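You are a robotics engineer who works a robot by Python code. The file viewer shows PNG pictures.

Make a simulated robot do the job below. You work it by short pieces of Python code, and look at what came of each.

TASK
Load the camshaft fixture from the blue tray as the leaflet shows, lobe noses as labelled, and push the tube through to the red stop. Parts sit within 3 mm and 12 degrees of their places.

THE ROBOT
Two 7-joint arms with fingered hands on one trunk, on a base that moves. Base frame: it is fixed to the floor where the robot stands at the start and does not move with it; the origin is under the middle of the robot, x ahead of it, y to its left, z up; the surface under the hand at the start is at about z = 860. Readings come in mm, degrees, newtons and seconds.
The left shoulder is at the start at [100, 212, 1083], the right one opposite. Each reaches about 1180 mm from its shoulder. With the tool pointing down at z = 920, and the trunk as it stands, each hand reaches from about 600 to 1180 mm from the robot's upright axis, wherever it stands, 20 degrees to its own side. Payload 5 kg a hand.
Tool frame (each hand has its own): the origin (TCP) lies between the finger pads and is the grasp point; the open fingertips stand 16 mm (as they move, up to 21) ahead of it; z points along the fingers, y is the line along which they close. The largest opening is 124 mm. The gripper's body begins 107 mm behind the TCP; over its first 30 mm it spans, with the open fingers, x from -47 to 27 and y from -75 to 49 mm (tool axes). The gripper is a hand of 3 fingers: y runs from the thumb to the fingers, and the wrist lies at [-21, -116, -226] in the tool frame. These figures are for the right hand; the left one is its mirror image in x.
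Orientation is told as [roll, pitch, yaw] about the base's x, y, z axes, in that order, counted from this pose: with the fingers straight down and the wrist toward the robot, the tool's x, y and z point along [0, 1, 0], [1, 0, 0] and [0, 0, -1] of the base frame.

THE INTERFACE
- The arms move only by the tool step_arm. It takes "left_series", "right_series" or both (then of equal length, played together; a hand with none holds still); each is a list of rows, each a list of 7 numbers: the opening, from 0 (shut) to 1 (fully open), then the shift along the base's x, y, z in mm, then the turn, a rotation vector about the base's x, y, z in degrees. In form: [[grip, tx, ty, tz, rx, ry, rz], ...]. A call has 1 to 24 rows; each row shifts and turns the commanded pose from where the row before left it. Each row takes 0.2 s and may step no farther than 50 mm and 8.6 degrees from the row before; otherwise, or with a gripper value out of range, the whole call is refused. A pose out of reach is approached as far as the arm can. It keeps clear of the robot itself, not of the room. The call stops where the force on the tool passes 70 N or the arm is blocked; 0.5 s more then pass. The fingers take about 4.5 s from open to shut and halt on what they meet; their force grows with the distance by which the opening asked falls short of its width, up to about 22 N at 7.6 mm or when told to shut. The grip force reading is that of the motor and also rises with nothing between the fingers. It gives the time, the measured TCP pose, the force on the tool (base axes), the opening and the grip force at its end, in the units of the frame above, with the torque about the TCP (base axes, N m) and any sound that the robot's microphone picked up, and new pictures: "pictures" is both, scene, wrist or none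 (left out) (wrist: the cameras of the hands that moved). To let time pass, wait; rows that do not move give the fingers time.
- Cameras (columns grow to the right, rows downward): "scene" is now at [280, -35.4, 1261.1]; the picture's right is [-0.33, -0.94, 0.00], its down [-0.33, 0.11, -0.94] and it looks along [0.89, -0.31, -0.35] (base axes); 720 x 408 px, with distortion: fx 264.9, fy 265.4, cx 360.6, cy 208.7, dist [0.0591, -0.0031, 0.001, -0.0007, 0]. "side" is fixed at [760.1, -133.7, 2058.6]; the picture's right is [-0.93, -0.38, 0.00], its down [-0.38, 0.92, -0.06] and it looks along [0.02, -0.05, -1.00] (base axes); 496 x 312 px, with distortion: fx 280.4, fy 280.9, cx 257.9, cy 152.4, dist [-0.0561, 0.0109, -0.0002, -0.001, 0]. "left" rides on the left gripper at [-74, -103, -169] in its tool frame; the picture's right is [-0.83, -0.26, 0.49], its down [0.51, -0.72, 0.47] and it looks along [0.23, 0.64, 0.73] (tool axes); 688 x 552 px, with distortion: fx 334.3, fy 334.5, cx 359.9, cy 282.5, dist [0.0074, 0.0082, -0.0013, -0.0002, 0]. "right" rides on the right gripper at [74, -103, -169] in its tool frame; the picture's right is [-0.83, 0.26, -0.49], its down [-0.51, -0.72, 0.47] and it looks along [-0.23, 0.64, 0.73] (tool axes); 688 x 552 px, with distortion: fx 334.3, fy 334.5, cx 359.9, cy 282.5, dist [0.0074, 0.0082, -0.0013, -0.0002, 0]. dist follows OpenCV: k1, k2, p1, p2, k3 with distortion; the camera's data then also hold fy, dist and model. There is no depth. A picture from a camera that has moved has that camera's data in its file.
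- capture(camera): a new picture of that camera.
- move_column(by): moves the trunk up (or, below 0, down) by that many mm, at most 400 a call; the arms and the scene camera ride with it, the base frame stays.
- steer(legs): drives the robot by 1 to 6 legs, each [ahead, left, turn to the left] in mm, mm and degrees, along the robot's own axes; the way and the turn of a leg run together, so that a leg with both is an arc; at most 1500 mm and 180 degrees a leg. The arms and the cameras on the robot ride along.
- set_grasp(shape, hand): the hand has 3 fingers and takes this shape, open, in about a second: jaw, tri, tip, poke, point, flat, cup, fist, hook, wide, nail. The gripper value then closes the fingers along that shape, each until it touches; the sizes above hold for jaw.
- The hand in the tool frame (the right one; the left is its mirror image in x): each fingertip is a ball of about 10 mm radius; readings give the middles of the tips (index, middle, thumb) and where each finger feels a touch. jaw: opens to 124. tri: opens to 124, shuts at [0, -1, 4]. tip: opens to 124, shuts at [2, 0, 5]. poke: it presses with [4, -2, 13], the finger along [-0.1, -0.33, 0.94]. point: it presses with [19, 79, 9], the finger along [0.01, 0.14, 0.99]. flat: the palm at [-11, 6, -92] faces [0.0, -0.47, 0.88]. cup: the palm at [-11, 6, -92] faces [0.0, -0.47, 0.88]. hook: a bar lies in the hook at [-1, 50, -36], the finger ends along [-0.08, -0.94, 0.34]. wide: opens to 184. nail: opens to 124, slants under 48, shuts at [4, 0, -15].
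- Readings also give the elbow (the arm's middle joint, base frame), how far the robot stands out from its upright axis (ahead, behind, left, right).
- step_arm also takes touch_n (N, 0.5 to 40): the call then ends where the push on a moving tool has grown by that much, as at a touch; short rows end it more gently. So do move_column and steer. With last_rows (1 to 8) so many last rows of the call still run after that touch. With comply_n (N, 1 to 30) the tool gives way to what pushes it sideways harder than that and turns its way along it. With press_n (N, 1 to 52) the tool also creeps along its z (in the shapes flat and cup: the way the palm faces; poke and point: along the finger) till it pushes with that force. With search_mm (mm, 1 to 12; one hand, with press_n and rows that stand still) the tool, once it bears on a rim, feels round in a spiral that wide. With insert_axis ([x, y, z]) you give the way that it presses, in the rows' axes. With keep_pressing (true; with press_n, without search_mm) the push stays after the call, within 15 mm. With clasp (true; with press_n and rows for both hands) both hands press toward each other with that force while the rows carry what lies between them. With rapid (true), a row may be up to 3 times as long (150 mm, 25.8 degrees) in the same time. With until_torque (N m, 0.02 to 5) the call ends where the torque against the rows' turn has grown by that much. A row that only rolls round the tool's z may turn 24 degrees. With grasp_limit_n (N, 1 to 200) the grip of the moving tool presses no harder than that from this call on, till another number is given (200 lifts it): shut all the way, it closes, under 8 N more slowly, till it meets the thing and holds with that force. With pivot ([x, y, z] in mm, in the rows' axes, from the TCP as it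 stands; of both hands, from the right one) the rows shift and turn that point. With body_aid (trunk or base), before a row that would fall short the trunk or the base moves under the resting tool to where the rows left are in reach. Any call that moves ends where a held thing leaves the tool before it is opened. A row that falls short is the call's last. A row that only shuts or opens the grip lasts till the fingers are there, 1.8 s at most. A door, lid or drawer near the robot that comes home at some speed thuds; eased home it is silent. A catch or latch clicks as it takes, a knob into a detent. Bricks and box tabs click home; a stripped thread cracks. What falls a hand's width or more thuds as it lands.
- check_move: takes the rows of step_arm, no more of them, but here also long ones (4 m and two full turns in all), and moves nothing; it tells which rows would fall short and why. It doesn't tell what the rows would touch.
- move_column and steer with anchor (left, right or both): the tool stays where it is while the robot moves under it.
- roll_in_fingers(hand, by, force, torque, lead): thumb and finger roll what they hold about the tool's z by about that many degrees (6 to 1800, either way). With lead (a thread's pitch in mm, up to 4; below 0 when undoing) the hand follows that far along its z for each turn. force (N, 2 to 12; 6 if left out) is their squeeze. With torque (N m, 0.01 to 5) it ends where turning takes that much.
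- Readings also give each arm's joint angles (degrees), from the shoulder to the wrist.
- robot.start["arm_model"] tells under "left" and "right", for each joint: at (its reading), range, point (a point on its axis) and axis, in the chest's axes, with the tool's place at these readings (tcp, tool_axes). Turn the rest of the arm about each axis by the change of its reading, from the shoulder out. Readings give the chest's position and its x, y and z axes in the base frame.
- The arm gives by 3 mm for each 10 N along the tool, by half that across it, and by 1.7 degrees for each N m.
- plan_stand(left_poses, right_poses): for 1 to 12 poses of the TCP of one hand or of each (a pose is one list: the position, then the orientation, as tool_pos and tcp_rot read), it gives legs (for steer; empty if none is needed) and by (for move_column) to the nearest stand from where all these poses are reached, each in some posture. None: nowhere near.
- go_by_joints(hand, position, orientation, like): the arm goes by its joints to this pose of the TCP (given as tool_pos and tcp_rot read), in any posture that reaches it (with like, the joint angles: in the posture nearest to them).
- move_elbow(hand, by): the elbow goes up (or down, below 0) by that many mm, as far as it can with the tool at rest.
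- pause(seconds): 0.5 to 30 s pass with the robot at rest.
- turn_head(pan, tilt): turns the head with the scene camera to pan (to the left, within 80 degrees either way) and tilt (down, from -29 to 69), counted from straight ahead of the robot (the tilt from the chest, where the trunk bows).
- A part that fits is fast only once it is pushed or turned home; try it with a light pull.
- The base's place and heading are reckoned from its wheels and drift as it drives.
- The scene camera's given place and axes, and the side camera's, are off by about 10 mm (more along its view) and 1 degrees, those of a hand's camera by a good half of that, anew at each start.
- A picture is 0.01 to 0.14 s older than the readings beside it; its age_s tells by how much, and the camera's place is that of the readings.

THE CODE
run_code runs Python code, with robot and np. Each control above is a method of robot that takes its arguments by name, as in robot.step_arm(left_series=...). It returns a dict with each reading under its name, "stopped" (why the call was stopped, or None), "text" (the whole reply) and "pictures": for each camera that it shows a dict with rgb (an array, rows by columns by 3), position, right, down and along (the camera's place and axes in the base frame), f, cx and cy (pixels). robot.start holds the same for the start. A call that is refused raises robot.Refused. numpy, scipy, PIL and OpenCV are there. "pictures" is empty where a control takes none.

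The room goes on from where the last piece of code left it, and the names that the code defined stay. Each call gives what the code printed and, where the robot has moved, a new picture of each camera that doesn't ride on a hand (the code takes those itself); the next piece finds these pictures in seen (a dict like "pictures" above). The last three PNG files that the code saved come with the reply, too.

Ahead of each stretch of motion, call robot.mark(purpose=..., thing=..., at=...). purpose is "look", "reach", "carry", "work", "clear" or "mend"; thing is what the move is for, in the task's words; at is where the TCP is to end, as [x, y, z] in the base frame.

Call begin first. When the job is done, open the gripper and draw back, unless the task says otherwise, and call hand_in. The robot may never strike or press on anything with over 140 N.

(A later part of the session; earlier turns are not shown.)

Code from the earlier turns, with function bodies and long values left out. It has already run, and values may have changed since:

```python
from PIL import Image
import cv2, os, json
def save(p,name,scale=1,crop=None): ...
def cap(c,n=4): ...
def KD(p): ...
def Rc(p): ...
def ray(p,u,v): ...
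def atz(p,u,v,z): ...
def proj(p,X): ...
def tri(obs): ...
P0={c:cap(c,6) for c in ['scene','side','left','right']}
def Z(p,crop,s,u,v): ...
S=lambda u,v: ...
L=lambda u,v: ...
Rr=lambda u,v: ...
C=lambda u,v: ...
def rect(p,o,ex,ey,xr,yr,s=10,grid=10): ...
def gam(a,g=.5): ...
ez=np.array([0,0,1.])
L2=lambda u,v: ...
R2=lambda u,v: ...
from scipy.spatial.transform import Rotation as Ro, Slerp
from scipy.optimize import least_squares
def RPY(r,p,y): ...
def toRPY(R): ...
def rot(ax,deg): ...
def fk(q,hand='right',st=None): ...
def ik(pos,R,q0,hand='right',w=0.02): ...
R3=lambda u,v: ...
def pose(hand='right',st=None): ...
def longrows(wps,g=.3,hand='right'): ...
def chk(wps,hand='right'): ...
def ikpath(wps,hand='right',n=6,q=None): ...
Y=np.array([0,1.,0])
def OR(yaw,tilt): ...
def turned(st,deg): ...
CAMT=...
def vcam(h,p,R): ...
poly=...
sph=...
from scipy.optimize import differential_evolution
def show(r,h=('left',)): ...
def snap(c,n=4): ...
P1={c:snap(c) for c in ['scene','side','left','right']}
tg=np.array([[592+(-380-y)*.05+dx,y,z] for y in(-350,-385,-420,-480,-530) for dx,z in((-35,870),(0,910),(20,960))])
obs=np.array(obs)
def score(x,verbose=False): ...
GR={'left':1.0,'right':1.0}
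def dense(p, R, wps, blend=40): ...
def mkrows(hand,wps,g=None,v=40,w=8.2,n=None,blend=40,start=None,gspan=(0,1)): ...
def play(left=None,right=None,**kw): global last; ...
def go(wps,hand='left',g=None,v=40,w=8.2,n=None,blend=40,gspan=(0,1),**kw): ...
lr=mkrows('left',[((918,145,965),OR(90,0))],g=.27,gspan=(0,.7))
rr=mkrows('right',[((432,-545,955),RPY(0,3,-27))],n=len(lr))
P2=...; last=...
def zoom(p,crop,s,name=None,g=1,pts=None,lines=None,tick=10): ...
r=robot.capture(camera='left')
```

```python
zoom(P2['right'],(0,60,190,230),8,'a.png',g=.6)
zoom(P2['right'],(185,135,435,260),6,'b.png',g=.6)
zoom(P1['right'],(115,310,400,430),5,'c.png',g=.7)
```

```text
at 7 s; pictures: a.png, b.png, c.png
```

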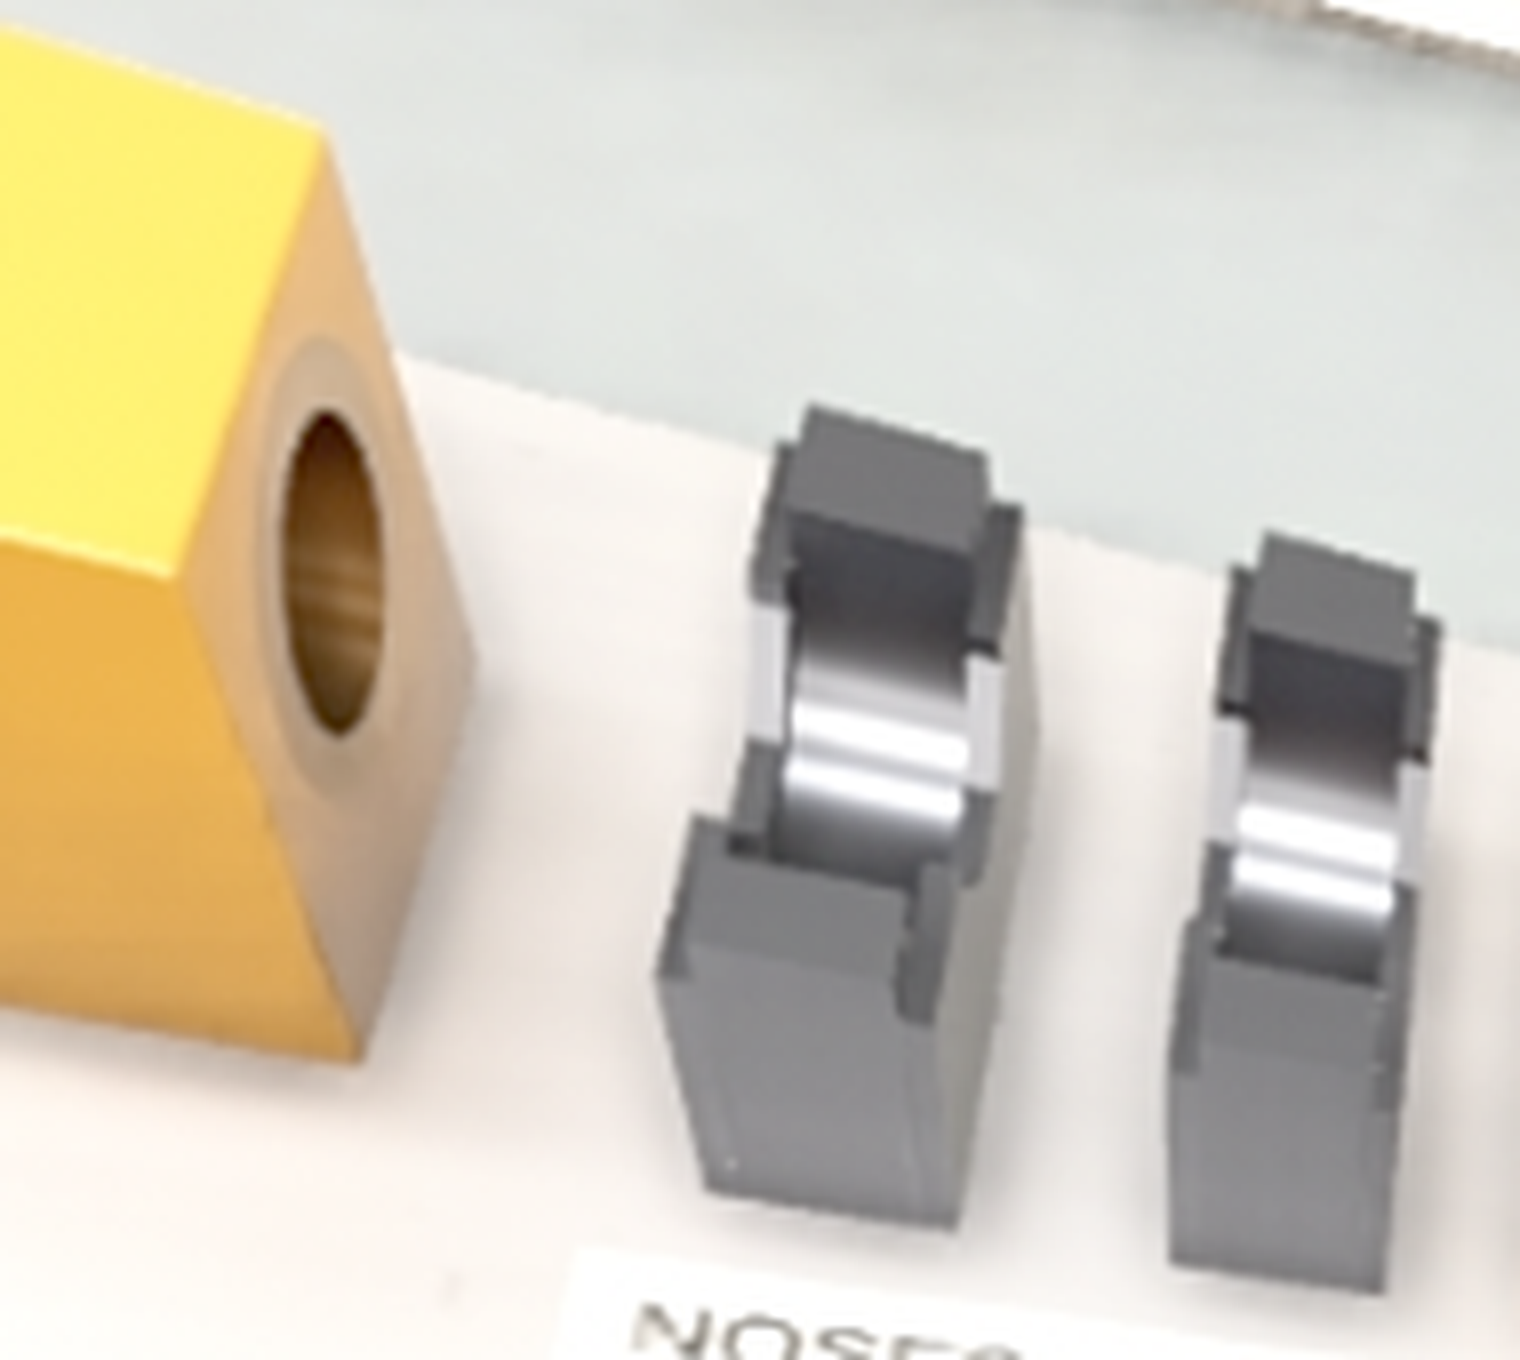

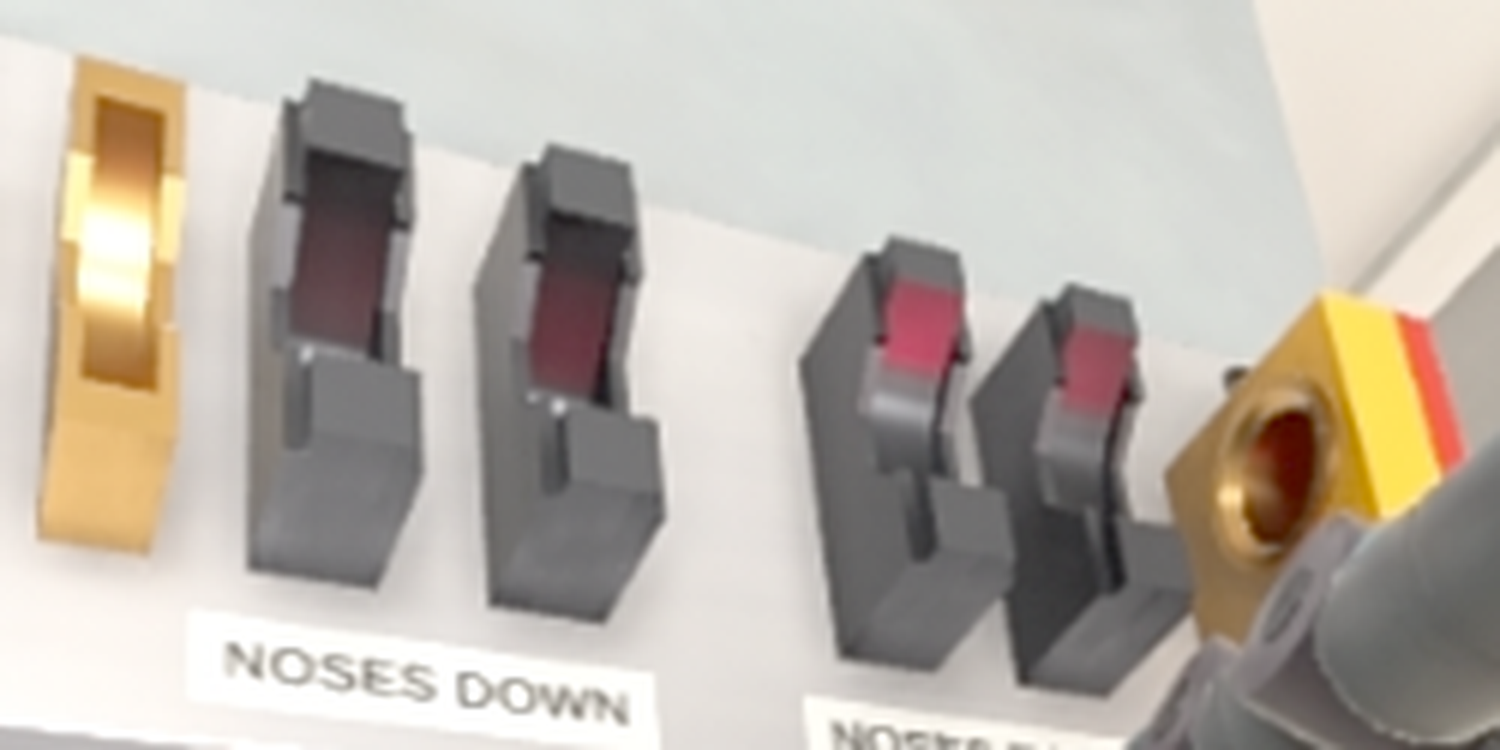

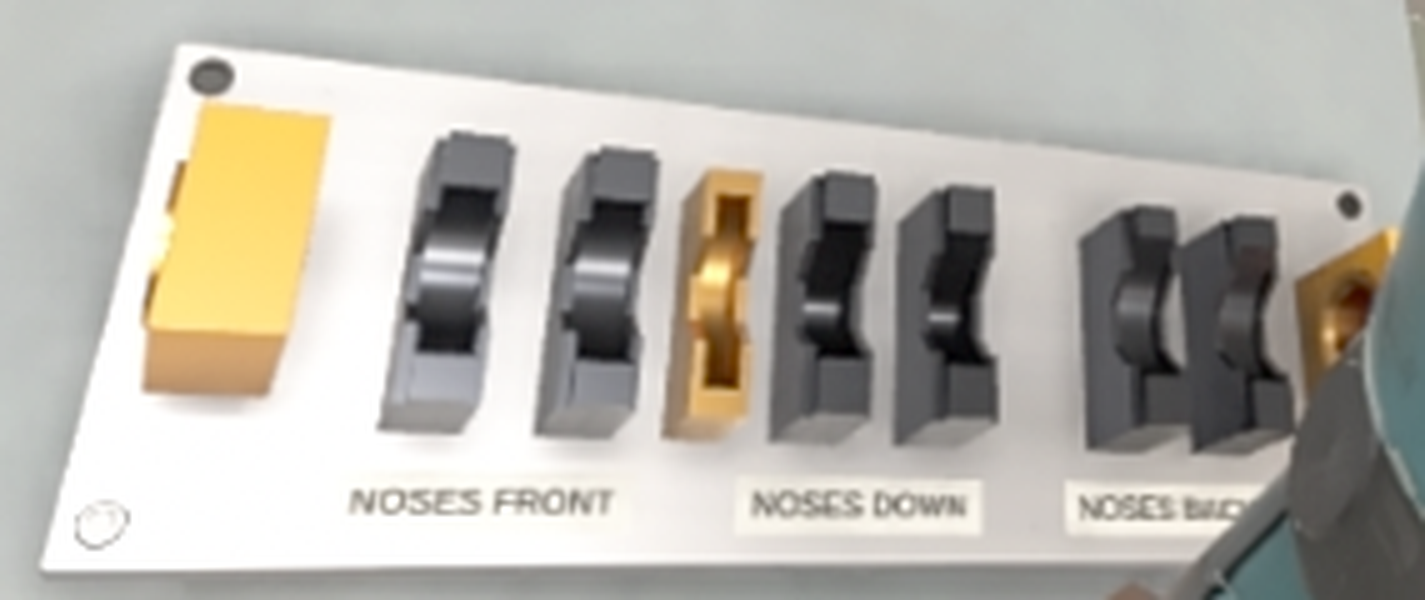

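```python
for c in P0: P0[c]['st']={k:v for k,v in robot.start.items() if k not in('pictures','text')}; P0[c]['name']=c; P0[c]['pre']=True
VW={'L0':P0['left'],'R0':P0['right'],'L1':P1['left'],'R1':P1['right'],'L2':P2['left'],'R2':P2['right']}
OB=[]
def add(v,crop,s,items,sig=.35):
    for e,(u,w) in items: OB.append((v,compile(e,'e','eval'),e,np.array([crop[0]+(u+.5)/s-.5,crop[1]+(w+.5)/s-.5]),sig))
def rails(d): return [("T(%s*Lr,-%d*pit+%s*wr,0)"%('1' if k[2]=='f' else '-1',int(k[0]),k[1]+'1'),uv) for k,uv in d.items()]
add('L2',(320,270),7,rails({'0+f':(890,601),'0-f':(951,731),'0-n':(580,914)}))
add('L2',(400,400),8,rails({'1+f':(587,77),'1-f':(676,263),'1-n':(186,473),'2+f':(852,626),'2+n':(308,825),'2-f':(971,866),'2-n':(396,1072)}))
add('L1',(340,280),8,rails({'5-f':(492,281),'5+f':(431,349),'5-n':(678,435),'5+n':(613,508),'4-f':(330,460),'4-n':(508,625),'4+n':(440,700),'3-f':(172,643),'3-n':(335,818),'3+n':(270,893)}),.6)
add('L0',(530,155),10,rails({'5+f':(717,250),'5+n':(1030,447),'5-n':(1168,365),'4+f':(393,455),'4+n':(675,668),'4-n':(800,595),'3+f':(83,650),'3+n':(333,873),'3-n':(455,800)}),.6)
add('L0',(370,130),4,rails({'0+f':(333,573),'0+n':(403,672),'0-n':(446,647),'1+f':(442,503),'1+n':(521,598),'1-n':(565,573),'2+f':(556,433),'2+n':(644,526),'2-n':(690,499)}),.8)
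add('R0',(10,55),9,rails({'0-n':(700,750),'0-f':(912,610),'0+n':(590,680),'1-n':(997,915),'1-f':(1188,768),'1+n':(890,848),'2-n':(1275,1065),'2-f':(1445,922),'2+n':(1174,1005)}),.6)
add('R0',(0,40),4,rails({'3-n':(724,597),'3-f':(790,532),'4-n':(835,657),'4-f':(893,591),'5-n':(940,714),'5-f':(993,648)}),.8)
def nest(k,d): 
    out=[]
    for e,uv in d.items():
        a,b,h=e.split(','); out.append(("F(%s,%s+(%s),%s)"%(a,'0' if k==1 else 'b%s'%k,b,h),uv))
    return out
add('R2',(0,60),8,nest(1,{'A,w,H':(811,402),'A,-w,H':(987,453),'ab,w,H':(787,507),'ab,-w,H':(972,557),'-af,w,H':(722,856),'-af,-w,H':(913,891),'-A,w,H':(692,948),'-A,-w,H':(896,985),'-A,W,0':(706,1192),'-A,-W,0':(958,1230),'-A,W,Hc':(654,972),'-A,-W,Hc':(932,1024),'A,W,Hc':(777,441),'A,-W,Hc':(1024,507),'c1,W,Hc':(750,598),'c2,W,Hl':(750,737),'c1,-W,Hc':(1001,660),'c2,-W,Hl':(998,794)})
 +nest(2,{'A,w,H':(1267,530),'A,-w,H':(1416,573),'ab,w,H':(1252,630),'ab,-w,H':(1408,668),'-A,W,0':(1169,1263),'-A,-W,0':(1385,1295),'A,W,Hc':(1230,566),'A,-W,Hc':(1443,620),'-af,w,H':(1215,955),'-af,-w,H':(1378,987)})
 +[('F(G,g2,Hg)',(328,128)),('F(-G,g2,Hg)',(175,580)),('F(-G,g2,0)',(360,1063)),('F(G,g2,0)',(478,655)),('F(0,g2,Ha)',(333,572))])
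add('R2',(185,135),6,nest('g',{'A,Wg,Hn':(77,54),'A,-Wg,Hn':(186,84),'ag,wg,Hn':(97,95),'ag,-wg,Hn':(165,112),'-ag,wg,Hn':(81,378),'-ag,-wg,Hn':(156,391),'-A,Wg,0':(38,538),'-A,-Wg,0':(149,555)})
 +nest(3,{'A,w,H':(313,77),'A,-w,H':(403,102),'-A,W,0':(247,569),'-A,-W,0':(377,589),'ad,w,H':(307,149),'-ad,-w,H':(420,371),'-A,-w,H':(418,452),'-A,w,H':(312,437)})
 +nest(4,{'A,w,H':(549,143),'A,-w,H':(630,164),'-A,W,0':(490,606),'-A,-W,0':(606,624),'ad,w,H':(552,208),'-ad,-w,H':(657,420),'-A,w,H':(568,479),'-A,-w,H':(662,496)})
 +nest(5,{'A,w,H':(891,236),'A,-w,H':(960,254),'-A,W,0':(840,658),'-A,-W,0':(935,671),'af,w,H':(893,279),'af,-w,H':(963,295),'-ab,-w,H':(1003,491),'A,W,0':(799,362)})
 +nest(6,{'A,w,H':(1069,283),'A,-w,H':(1130,298),'-A,W,0':(1018,684),'-A,-W,0':(1108,697),'A,W,0':(970,404)})
 +[('F(G,be,Hg)',(1323,290)),('F(G,be,0)',(1165,472)),('F(-G,be,Hg)',(1382,518))],.45)
add('R1',(175,325),9,nest(1,{'A,w,H':(273,101),'A,-w,H':(377,111),'ab,w,H':(256,201),'ab,-w,H':(358,208),'-af,w,H':(210,495),'-af,-w,H':(313,501),'-A,W,0':(138,640),'-A,-W,0':(296,645)})
 +nest(2,{'A,w,H':(543,128),'A,-w,H':(638,137),'ab,w,H':(529,226),'ab,-w,H':(622,231),'-af,w,H':(499,510),'-af,-w,H':(596,516),'-A,W,0':(421,649),'-A,-W,0':(562,654)})
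 +nest('g',{'A,Wg,Hn':(738,169),'A,-Wg,Hn':(834,176),'ag,wg,Hn':(752,216),'ag,-wg,Hn':(811,220),'-ag,wg,Hn':(727,561),'-ag,-wg,Hn':(790,564),'-A,Wg,0':(652,656)})
 +nest(3,{'A,w,H':(948,173),'A,-w,H':(1034,180),'ad,w,H':(943,264),'-ad,w,H':(932,506),'-A,W,0':(843,662),'-A,w,H':(930,608),'-A,-w,H':(1023,613)})
 +nest(4,{'A,w,H':(1169,199),'A,-w,H':(1250,206),'ad,w,H':(1168,284),'-ad,w,H':(1170,518),'-A,W,0':(1069,667),'-A,-w,H':(1256,622)}),.45)
add('R1',(115,310),5,[('F(ha,hl,0)',(211,77)),('F(-ha,hl,0)',(102,523)),('F(ha,hr,0)',(1349,205)),('F(G,g1,Hg)',(202,103)),('F(G,g2,Hg)',(331,116)),('F(-G,g2,Hg)',(288,336)),('F(-G,g1,Hg)',(149,328)),('F(-G,g1,0)',(143,391)),('F(-G,g2,0)',(269,395))]
 +nest(5,{'A,w,H':(1135,205),'A,-w,H':(1174,209),'-A,W,0':(1088,451),'A,W,0':(1080,240)})+nest(6,{'A,w,H':(1238,215),'A,-w,H':(1276,219),'-A,W,0':(1194,454)}),.5)
add('R0',(320,480),10,nest(2,{'A,w,H':(508,214),'A,-w,H':(605,250),'ab,w,H':(492,345),'ab,-w,H':(587,382)})+nest(3,{'A,w,H':(894,357),'A,-w,H':(980,388)})+nest(4,{'A,w,H':(1115,437),'A,-w,H':(1193,465)})+nest('g',{'A,Wg,Hn':(676,284),'A,-Wg,Hn':(768,318)}),.5)
add('R0',(250,400),5,[('F(ha,hl,0)',(266,308)),('F(ha,hr,0)',(1250,678)),('F(G,g1,0)',(233,438)),('F(-G,g1,0)',(163,682)),('F(-G,g1,Hg)',(250,703)),('F(-G,g2,Hg)',(360,738))],.5)
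fp=lambda n:'np.array([%sx,%sy,%sz])'%(n,n,n)
add('L1',(0,0),1.8,list(zip(map(fp,['pa','pb','pc','pd']),[(1147,349),(1173,471),(1139,237),(1007,370)])),.8)
add('R1',(0,0),1.8,list(zip(map(fp,['pa','pb','pc','pd']),[(325,302),(260,371),(391,258),(197,158)])),.8)
add('R0',(0,0),1.5,list(zip(map(fp,['pa','pb','pc','pd']),[(545,476),(483,513),(602,460),(512,385)])),.8)
add('L2',(320,270),7,[('TOOL(-2.2,25.8,5.5)',(218,316))],.8)
PR=dict(Tx=925,Ty=145,Tz=875,Tyaw=2.9,Lr=24,pit=43,wr=8.2,Fx=592,Fy=-390,Fz=870,Fyaw=2.9,A=32,w=6.7,W=9.7,H=30,Hc=27,ab=18,af=20,ad=18,c1=14,c2=7,Hl=18,b2=-34,bg=-62,b3=-90,b4=-124,b5=-180,b6=-214,G=24,g1=56,g2=32,Hg=55,Ha=33,Wg=7,wg=4,Hn=27,ag=24,be=-245,ha=50,hl=62,hr=-270)
for n in['pa','pb','pc','pd']: PR.update({n+'x':800,n+'y':-300,n+'z':980})
SIG={}
def prior(n,s,v=0.):
    PR.setdefault(n,v); SIG[n]=s
for h in('left','right'):
    for i in range(6): prior('%s%d'%(h,i),5 if i<3 else .6)
for i,s in enumerate((5,5,1)): prior('base%d'%i,s)
def viewpri(v,sp=.7,sr=.12):
    for i in range(6): prior('%s_%d'%(v,i),sp if i<3 else sr)
for v in VW: viewpri(v,1.5 if v[1]=='1' else .7)
def toolpose(c,v=None,pr=None):
    pr=pr or PR; h=c['name']
    p,R=pose(h,c['st'])
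    t,M=CAMN[h]; R2_=Ro.from_matrix(Rc(c).T@M).as_matrix(); p2=c['position']-R2_@t   # the picture's own data are a second reading
    p=(p+p2)/2; R=Ro.from_matrix([R,R2_]).mean().as_matrix()
    if v and v+'_0' in pr:
        d=np.array([pr['%s_%d'%(v,i)] for i in range(6)]); p=p+d[:3]; R=Ro.from_rotvec(np.radians(d[3:])).as_matrix()@R
    if c.get('pre'):
        Rz=rot(ez,pr['base2']); p=Rz@p+[pr['base0'],pr['base1'],0]; R=Rz@R
    return p,R
CAMN={'left':(np.array([-74.3,-103.5,-169.]),CAMT['left'][1]),'right':(np.array([74.,-103.4,-169.1]),CAMT['right'][1])}
def fix(c,v=None,pr=None):
    pr=pr or PR; h=c['name']; p,R=toolpose(c,v,pr); t,M=CAMN[h]
    d=np.array([pr['%s%d'%(h,i)] for i in range(6)])
    o=dict(c); o['position']=p+R@(t+d[:3]); o['right'],o['down'],o['along']=Ro.from_rotvec(np.radians(d[3:])).as_matrix()@M@R.T; o['tp']=p;o['tR']=R
    return o
def frames(pr=None):
    pr=pr or PR
    RT=rot(ez,pr['Tyaw']); RF=rot(ez,pr['Fyaw']); oT=np.array([pr['Tx'],pr['Ty'],pr['Tz']]); oF=np.array([pr['Fx'],pr['Fy'],pr['Fz']])
    return (lambda a,b,h:oT+RT@[a,b,h]),(lambda a,b,h:oF+RF@[a,b,h])
def BA(verbose=True):
    global PR,T,F
    names=list(PR)
    def res(x,det=False):
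        pr=dict(zip(names,x)); env=dict(pr); env['T'],env['F']=frames(pr); env['np']=np
        out=[];D=[]
        for v in VW:
            ob=[o for o in OB if o[0]==v]
            if not ob: continue
            c=fix(VW[v],v,pr); env['TOOL']=lambda *a:c['tp']+c['tR']@a
            e=proj(c,[eval(o[1],env) for o in ob])-[o[3] for o in ob]
            out.append((e/np.array([o[4] for o in ob])[:,None]).ravel()); D+=[(v,o[2],ee) for o,ee in zip(ob,e)]
        if det: return D
        return np.r_[np.concatenate(out),[pr[n]/s for n,s in SIG.items()]]
    s=least_squares(res,[float(PR[n]) for n in names],loss='soft_l1',f_scale=2,max_nfev=25)
    PR=dict(zip(names,s.x)); T,F=frames(); sd=np.sqrt(np.diag(np.linalg.pinv(s.jac.T@s.jac)))
    if verbose:
        print('cost',s.cost,len(s.fun)); print(', '.join('%s %.2f±%.1f'%(n,PR[n],e) for n,e in zip(names,sd) if '_' not in n))
        for v in VW: print(v,np.array([PR['%s_%d'%(v,i)] for i in range(6)]))
        for d in res(s.x,True):
            if np.abs(d[2]).max()>1.1: print(d)
BA()
```

```text
cost 1666.2777613566882 465
Tx 927.88±1.2, Ty 144.12±1.3, Tz 875.73±2.6, Tyaw 2.75±0.3, Lr 24.02±0.2, pit 43.95±0.3, wr 8.18±0.1, Fx 588.54±3.2, Fy -388.10±2.5, Fz 873.59±3.7, Fyaw 2.66±0.3, A 30.88±0.2, w 6.36±0.1, W 8.88±0.1, H 32.99±0.3, Hc 28.18±0.3, ab 17.82±0.2, af 21.06±0.2, ad 17.55±0.2, c1 11.45±0.3, c2 5.74±0.8, Hl 17.38±0.8, b2 -33.79±0.2, bg -62.23±0.4, b3 -90.73±0.5, b4 -124.69±0.7, b5 -181.43±1.0, b6 -215.62±1.3, G 23.73±0.2, g1 56.72±0.4, g2 32.22±0.2, Hg 52.66±0.4, Ha 31.54±0.4, Wg 6.86±0.1, wg 4.26±0.1, Hn 26.34±0.3, ag 24.14±0.2, be -247.85±1.5, ha 51.06±0.4, hl 58.64±0.5, hr -271.29±1.8, pax 798.87±3.0, pay -303.37±3.2, paz 980.14±4.4, pbx 796.39±33.4, pby -298.98±47.9, pbz 977.73±96.7, pcx 802.08±47.5, pcy -302.01±72.8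, pcz 982.41±15.7, pdx 801.84±167.0, pdy -295.58±93.6, pdz 979.64±159.7, left0 1.23±1.6, left1 0.91±2.1, left2 1.82±2.0, left3 0.46±0.3, left4 0.64±0.3, left5 0.19±0.3, right0 -1.39±3.1, right1 3.50±3.3, right2 3.55±2.9, right3 -0.31±0.2, right4 0.01±0.2, right5 0.13±0.2, base0 0.14±2.1, base1 -0.60±2.3, base2 -0.54±0.1
L0 [-0.21 -0.07  0.09 -0.04 -0.   -0.02]
R0 [ 0.27 -0.24  0.01  0.08 -0.07  0.08]
L1 [ 0.83 -0.17 -0.11 -0.03 -0.08  0.04]
R1 [ 0.79 -1.41 -0.68  0.12  0.01  0.04]
L2 [-1.07  1.   -0.32  0.    0.05 -0.02]
R2 [ 0.62 -0.15 -1.68 -0.12  0.11 -0.09]
('R0', 'np.array([pax,pay,paz])', array([-0.57, -1.91]))
('R0', 'np.array([pbx,pby,pbz])', array([ 36.57, -25.97]))
('R0', 'np.array([pcx,pcy,pcz])', array([-37.95,   5.62]))
('R0', 'np.array([pdx,pdy,pdz])', array([16.87, 54.26]))
('L1', 'np.array([pax,pay,paz])', array([0.11, 1.26]))
('L1', 'np.array([pbx,pby,pbz])', array([-15.1 , -60.23]))
('L1', 'np.array([pcx,pcy,pcz])', array([-0.25, 61.76]))
('L1', 'np.array([pdx,pdy,pdz])', array([67.93, -4.74]))
('R1', 'np.array([pax,pay,paz])', array([-4.85, -3.59]))
('R1', 'np.array([pbx,pby,pbz])', array([ 26.45, -40.5 ]))
('R1', 'np.array([pcx,pcy,pcz])', array([-41.98,  17.23]))
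('R1', 'np.array([pdx,pdy,pdz])', array([59.51, 72.5 ]))
('L2', 'TOOL(-2.2,25.8,5.5)', array([2.05, 2.06]))
('R2', 'F(-af,0+(w),H)', array([-1.3 , -0.62]))
('R2', 'F(-ad,b3+(-w),H)', array([-1.34, -0.29]))
('R2', 'F(-A,b3+(w),H)', array([ 0.28, -1.11]))
at 7 s; pictures: none, as the robot has not moved
```

```python
for n in['pa','pb','pc','pd']:
    X=tri([(fix(VW[o[0]],o[0]),*o[3]) for o in OB if n+'x' in o[2]])[0]; PR.update({n+'x':X[0],n+'y':X[1],n+'z':X[2]})
BA()
def ball(c,X,r=10):
    d=X-c['position']; L_=np.linalg.norm(d); d/=L_; a=np.cross(d,[0.1,0.2,1]); a/=np.linalg.norm(a); b=np.cross(d,a); t=np.linspace(0,2*np.pi,50)
    return X+r*(np.cos(t)[:,None]*a+np.sin(t)[:,None]*b)
def tips(c): return [c['tp']+c['tR']@np.array(t) for t in c['st'][c['name']+'_fingertips']]
LB=dict(R=17.,r=6.,d=21.,t=12.,b=12.2)
def profile(n=60):
    R_,r,d=LB['R'],LB['r'],LB['d']; al=np.arccos((R_-r)/d)
    t=np.linspace(al,2*np.pi-al,n); s=np.linspace(-al,al,15)
    return np.r_[np.c_[R_*np.cos(t),R_*np.sin(t)],np.c_[d+r*np.cos(s),r*np.sin(s)],[[R_*np.cos(al),R_*np.sin(al)]]]
def lobelines(cn,Rl,sides=(1,-1)):
    # Rl columns: nose, axis, third
    pf=profile(); t=np.linspace(0,2*np.pi,50); out=[]
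    for s in sides:
        col=(0,255,0) if s==sides[0] else (255,0,255)
        out.append((cn+np.c_[pf[:,0],np.full(len(pf),s*LB['t']/2),pf[:,1]]@Rl.T,col))
        if s==sides[0]: out.append((cn+np.c_[LB['b']*np.cos(t),np.full(50,s*LB['t']/2),LB['b']*np.sin(t)]@Rl.T,col))
    return out
def RL(yaw,ang): return rot(ez,yaw)@rot(Y,-ang)
c=fix(VW['L2'],'L2')
ls=[ball(c,t) for t in tips(c)]
for k in range(3): ls+=lobelines(T(-5,-k*PR['pit'],9.5),RL(PR['Tyaw'],-31.6),(-1,1))
zoom(c,(320,270,500,465),7,'a.png',lines=ls)
c=fix(VW['L0'],'L0')
a=zoom(c,(270,200,430,520),4,lines=[ball(c,t) for t in tips(c)],g=.7)
c=fix(VW['R2'],'R2')
b=zoom(c,(290,200,450,520),4,lines=[ball(c,t) for t in tips(c)],g=.7)
save(np.hstack([a,b]),'b.png')
```

```text
cost 92.12636900642966 465
Tx 928.35±0.9, Ty 143.06±1.2, Tz 872.88±2.0, Tyaw 2.31±0.3, Lr 23.97±0.2, pit 43.92±0.3, wr 8.17±0.1, Fx 585.45±2.6, Fy -386.43±2.3, Fz 874.43±2.8, Fyaw 2.39±0.3, A 30.77±0.2, w 6.34±0.1, W 8.86±0.1, H 32.94±0.2, Hc 28.15±0.3, ab 17.76±0.2, af 20.99±0.2, ad 17.49±0.2, c1 11.32±0.3, c2 5.31±0.8, Hl 17.75±0.8, b2 -33.72±0.2, bg -62.10±0.3, b3 -90.52±0.4, b4 -124.41±0.6, b5 -181.02±0.9, b6 -215.12±1.1, G 23.63±0.1, g1 56.42±0.3, g2 32.13±0.2, Hg 52.52±0.4, Ha 31.40±0.4, Wg 6.84±0.1, wg 4.25±0.1, Hn 26.29±0.3, ag 24.05±0.2, be -247.54±1.3, ha 50.95±0.4, hl 57.97±0.4, hr -272.74±1.5, pax 799.11±2.5, pay -307.78±2.0, paz 972.84±2.7, pbx 764.03±2.3, pby -279.45±1.9, pbz 925.06±2.8, pcx 826.69±2.8, pcy -340.56±2.1, pcz 1005.88±2.7, pdx 816.39±2.2, pdy -235.05±1.7, pdz 1030.83±2.5, left0 3.47±1.2, left1 1.12±2.0, left2 4.72±1.7, left3 0.28±0.3, left4 0.19±0.3, left5 -0.11±0.3, right0 0.31±2.7, right1 1.02±2.9, right2 4.65±2.4, right3 -0.05±0.2, right4 -0.17±0.2, right5 -0.01±0.2, base0 1.83±1.9, base1 -0.76±2.2, base2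 -0.51±0.1
L0 [-0.01 -0.03  0.22 -0.02  0.   -0.04]
R0 [ 0.05  0.02  0.17  0.02 -0.03  0.03]
L1 [ 0.76 -0.09  0.53  0.   -0.01  0.  ]
R1 [ 1.   -1.06 -0.08  0.07  0.    0.05]
L2 [-0.18  0.01 -0.27 -0.    0.03  0.04]
R2 [-0.23  0.25 -0.22 -0.09  0.04 -0.08]
('R0', 'T(-1*Lr,-5*pit+-1*wr,0)', array([0.25, 1.19]))
('R0', 'np.array([pcx,pcy,pcz])', array([ 0.26, -3.79]))
('R2', 'F(-af,0+(w),H)', array([-1.28, -0.63]))
('R2', 'F(-ad,b3+(-w),H)', array([-1.32, -0.28]))
at 7 s; pictures: a.png, b.png
```

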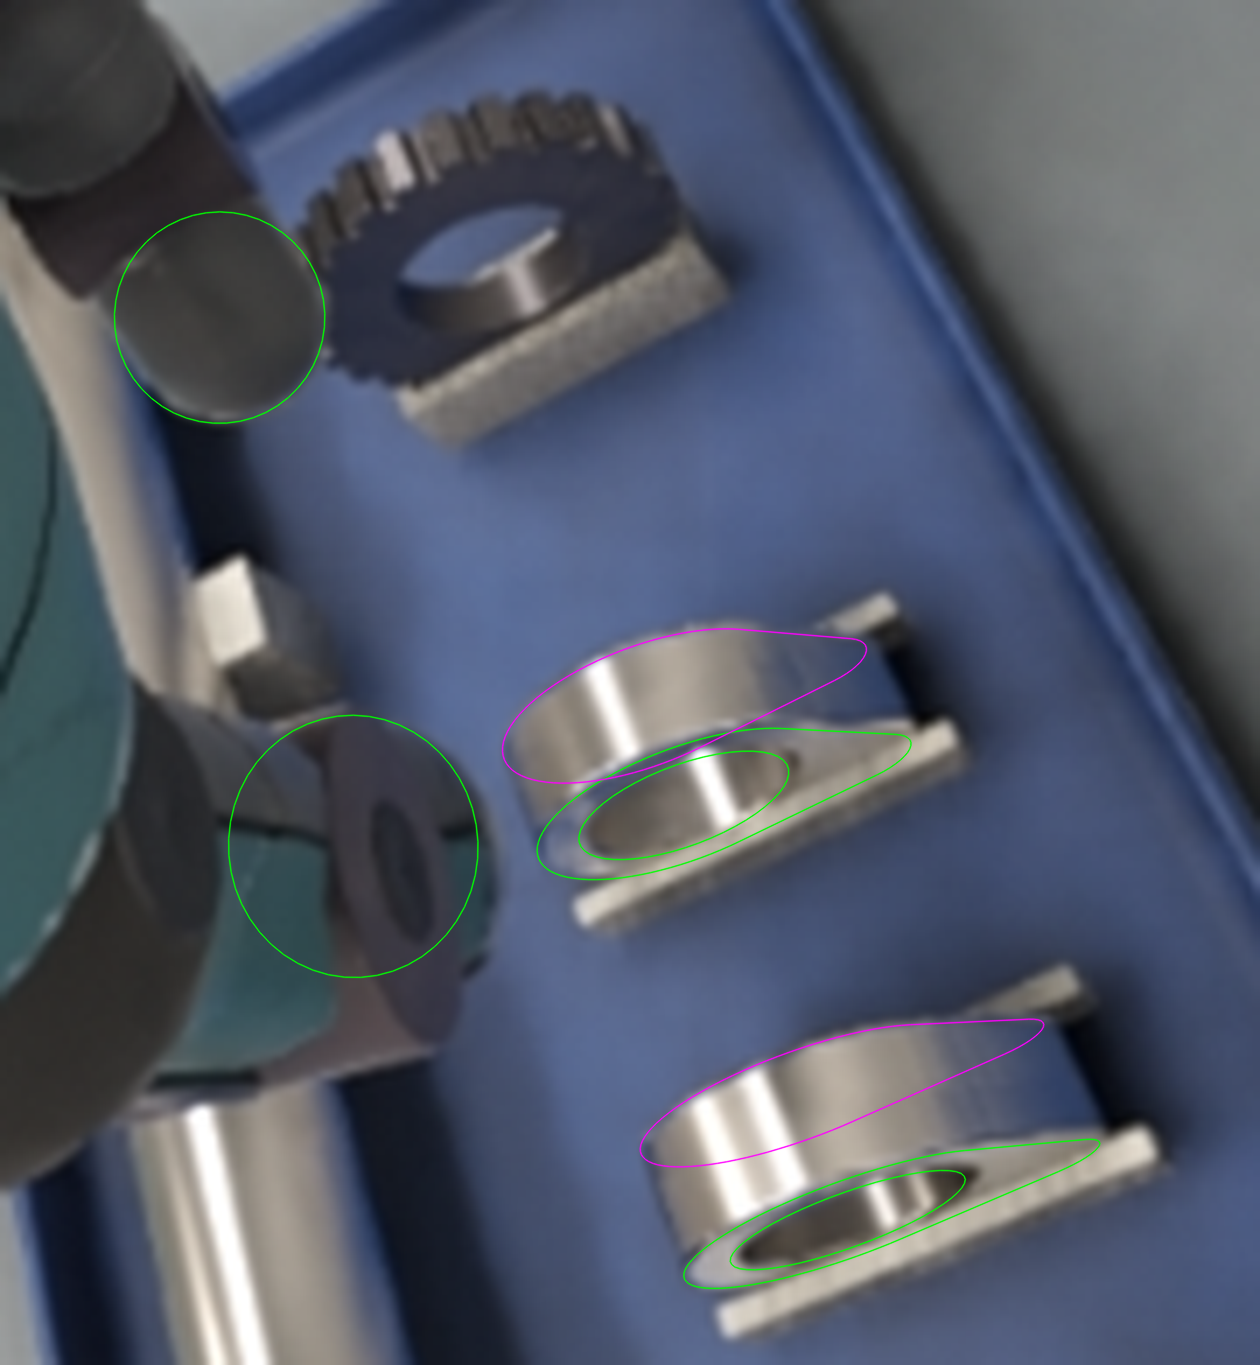

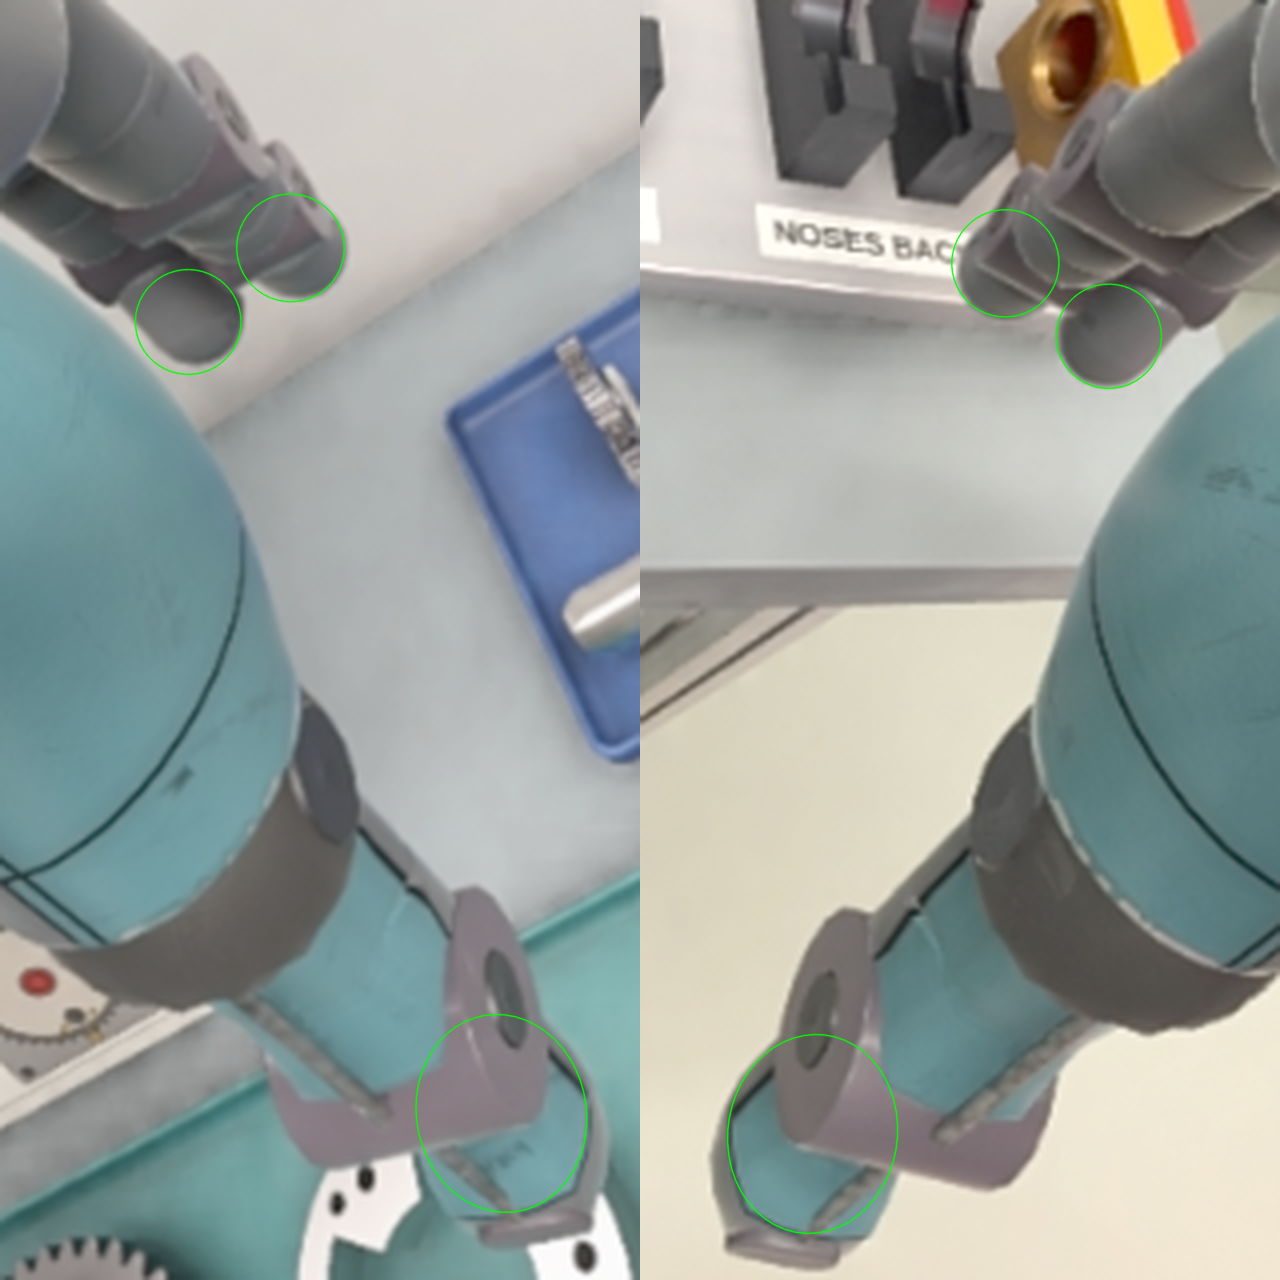

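```python
def px(crop,s,l): return np.array([[crop[0]+(u+.5)/s-.5,crop[1]+(v+.5)/s-.5] for u,v in l])
def dcurve(uv,cv):
    a=cv[:-1];b=cv[1:];d=b-a; L2_=(d*d).sum(1)+1e-12
    t=np.clip(((uv[:,None]-a)*d).sum(2)/L2_,0,1); e=uv[:,None]-a-t[...,None]*d; n=np.linalg.norm(e,axis=2); i=n.argmin(1); k=np.arange(len(uv))
    return n[k,i]*np.sign(e[k,i,0]*d[i,1]-e[k,i,1]*d[i,0])
E={0:[px((320,270),7,l) for l in([(541,826),(600,778),(660,742),(735,723),(790,721),(850,725),(915,718),(543,850),(575,876)],[(587,835),(620,795),(690,754),(760,749),(798,762),(765,802),(720,830),(650,855),(600,853)],[(510,735),(560,683),(620,646),(700,624),(760,623),(820,635),(875,640)])],
1:[px((400,400),8,l) for l in([(147,408),(210,355),(300,313),(420,275),(520,258),(620,251),(170,433)],[(203,396),(270,342),(350,308),(440,287),(482,295),(440,333),(370,368),(280,401),(220,409)],[(103,257),(160,210),(240,170),(330,140),(430,123),(500,120),(570,125)])],
2:[px((400,400),8,l) for l in([(370,1030),(430,1000),(540,966),(700,910),(800,878),(900,848)],[(650,938)],[(305,852),(370,820),(470,780),(600,735),(720,703),(820,678)])]}
c=fix(VW['L2'],'L2')
def f(x):
    LB.update(R=x[0],r=x[1],d=x[2],t=x[3],b=x[4]); al=-np.degrees(np.arcsin((x[0]-x[1])/x[2])); out=[]
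    for k in E:
        ls=lobelines(T(x[6+2*k],-k*PR['pit']+x[7+2*k],x[5]),RL(PR['Tyaw'],al),(-1,1))
        out+=[dcurve(e,proj(c,l[0])) for e,l in zip(E[k],ls)]
    return np.r_[np.concatenate(out),x[7::2]/.6*.3]
s=least_squares(f,[17,7.5,19,12,12.2,9.6,-4.3,0,-4.3,0,-4.3,0],loss='soft_l1',f_scale=.5); print(s.x,np.degrees(np.arcsin((s.x[0]-s.x[1])/s.x[2])),np.abs(s.fun).mean()); f(s.x); LX=s.x
AL=-np.degrees(np.arcsin((s.x[0]-s.x[1])/s.x[2]))
ls=[]
for k in range(3): ls+=lobelines(T(LX[6+2*k],-k*PR['pit']+LX[7+2*k],LX[5]),RL(PR['Tyaw'],AL),(-1,1))
zoom(c,(385,345,535,540),7,'a.png',lines=ls)
ls=[]
for k in range(6): ls+=lobelines(T(LX[6],-k*PR['pit'],LX[5]),RL(PR['Tyaw'],AL),(1,-1))
zoom(fix(VW['L0'],'L0'),(530,155,660,250),10,'b.png',lines=ls)
ls=[]
for k in range(6): ls+=lobelines(T(LX[6],-k*PR['pit'],LX[5]),RL(PR['Tyaw'],AL),(-1,1))
zoom(fix(VW['R0'],'R0'),(60,95,175,180),10,'c.png',lines=ls)
```

```text
[17.9   7.05 20.41 11.41 12.53  8.96 -4.    0.04 -3.81 -0.02 -3.96 -0.2 ] 32.10929099149179 0.2923471923996311
at 7 s; pictures: a.png, b.png, c.png
```

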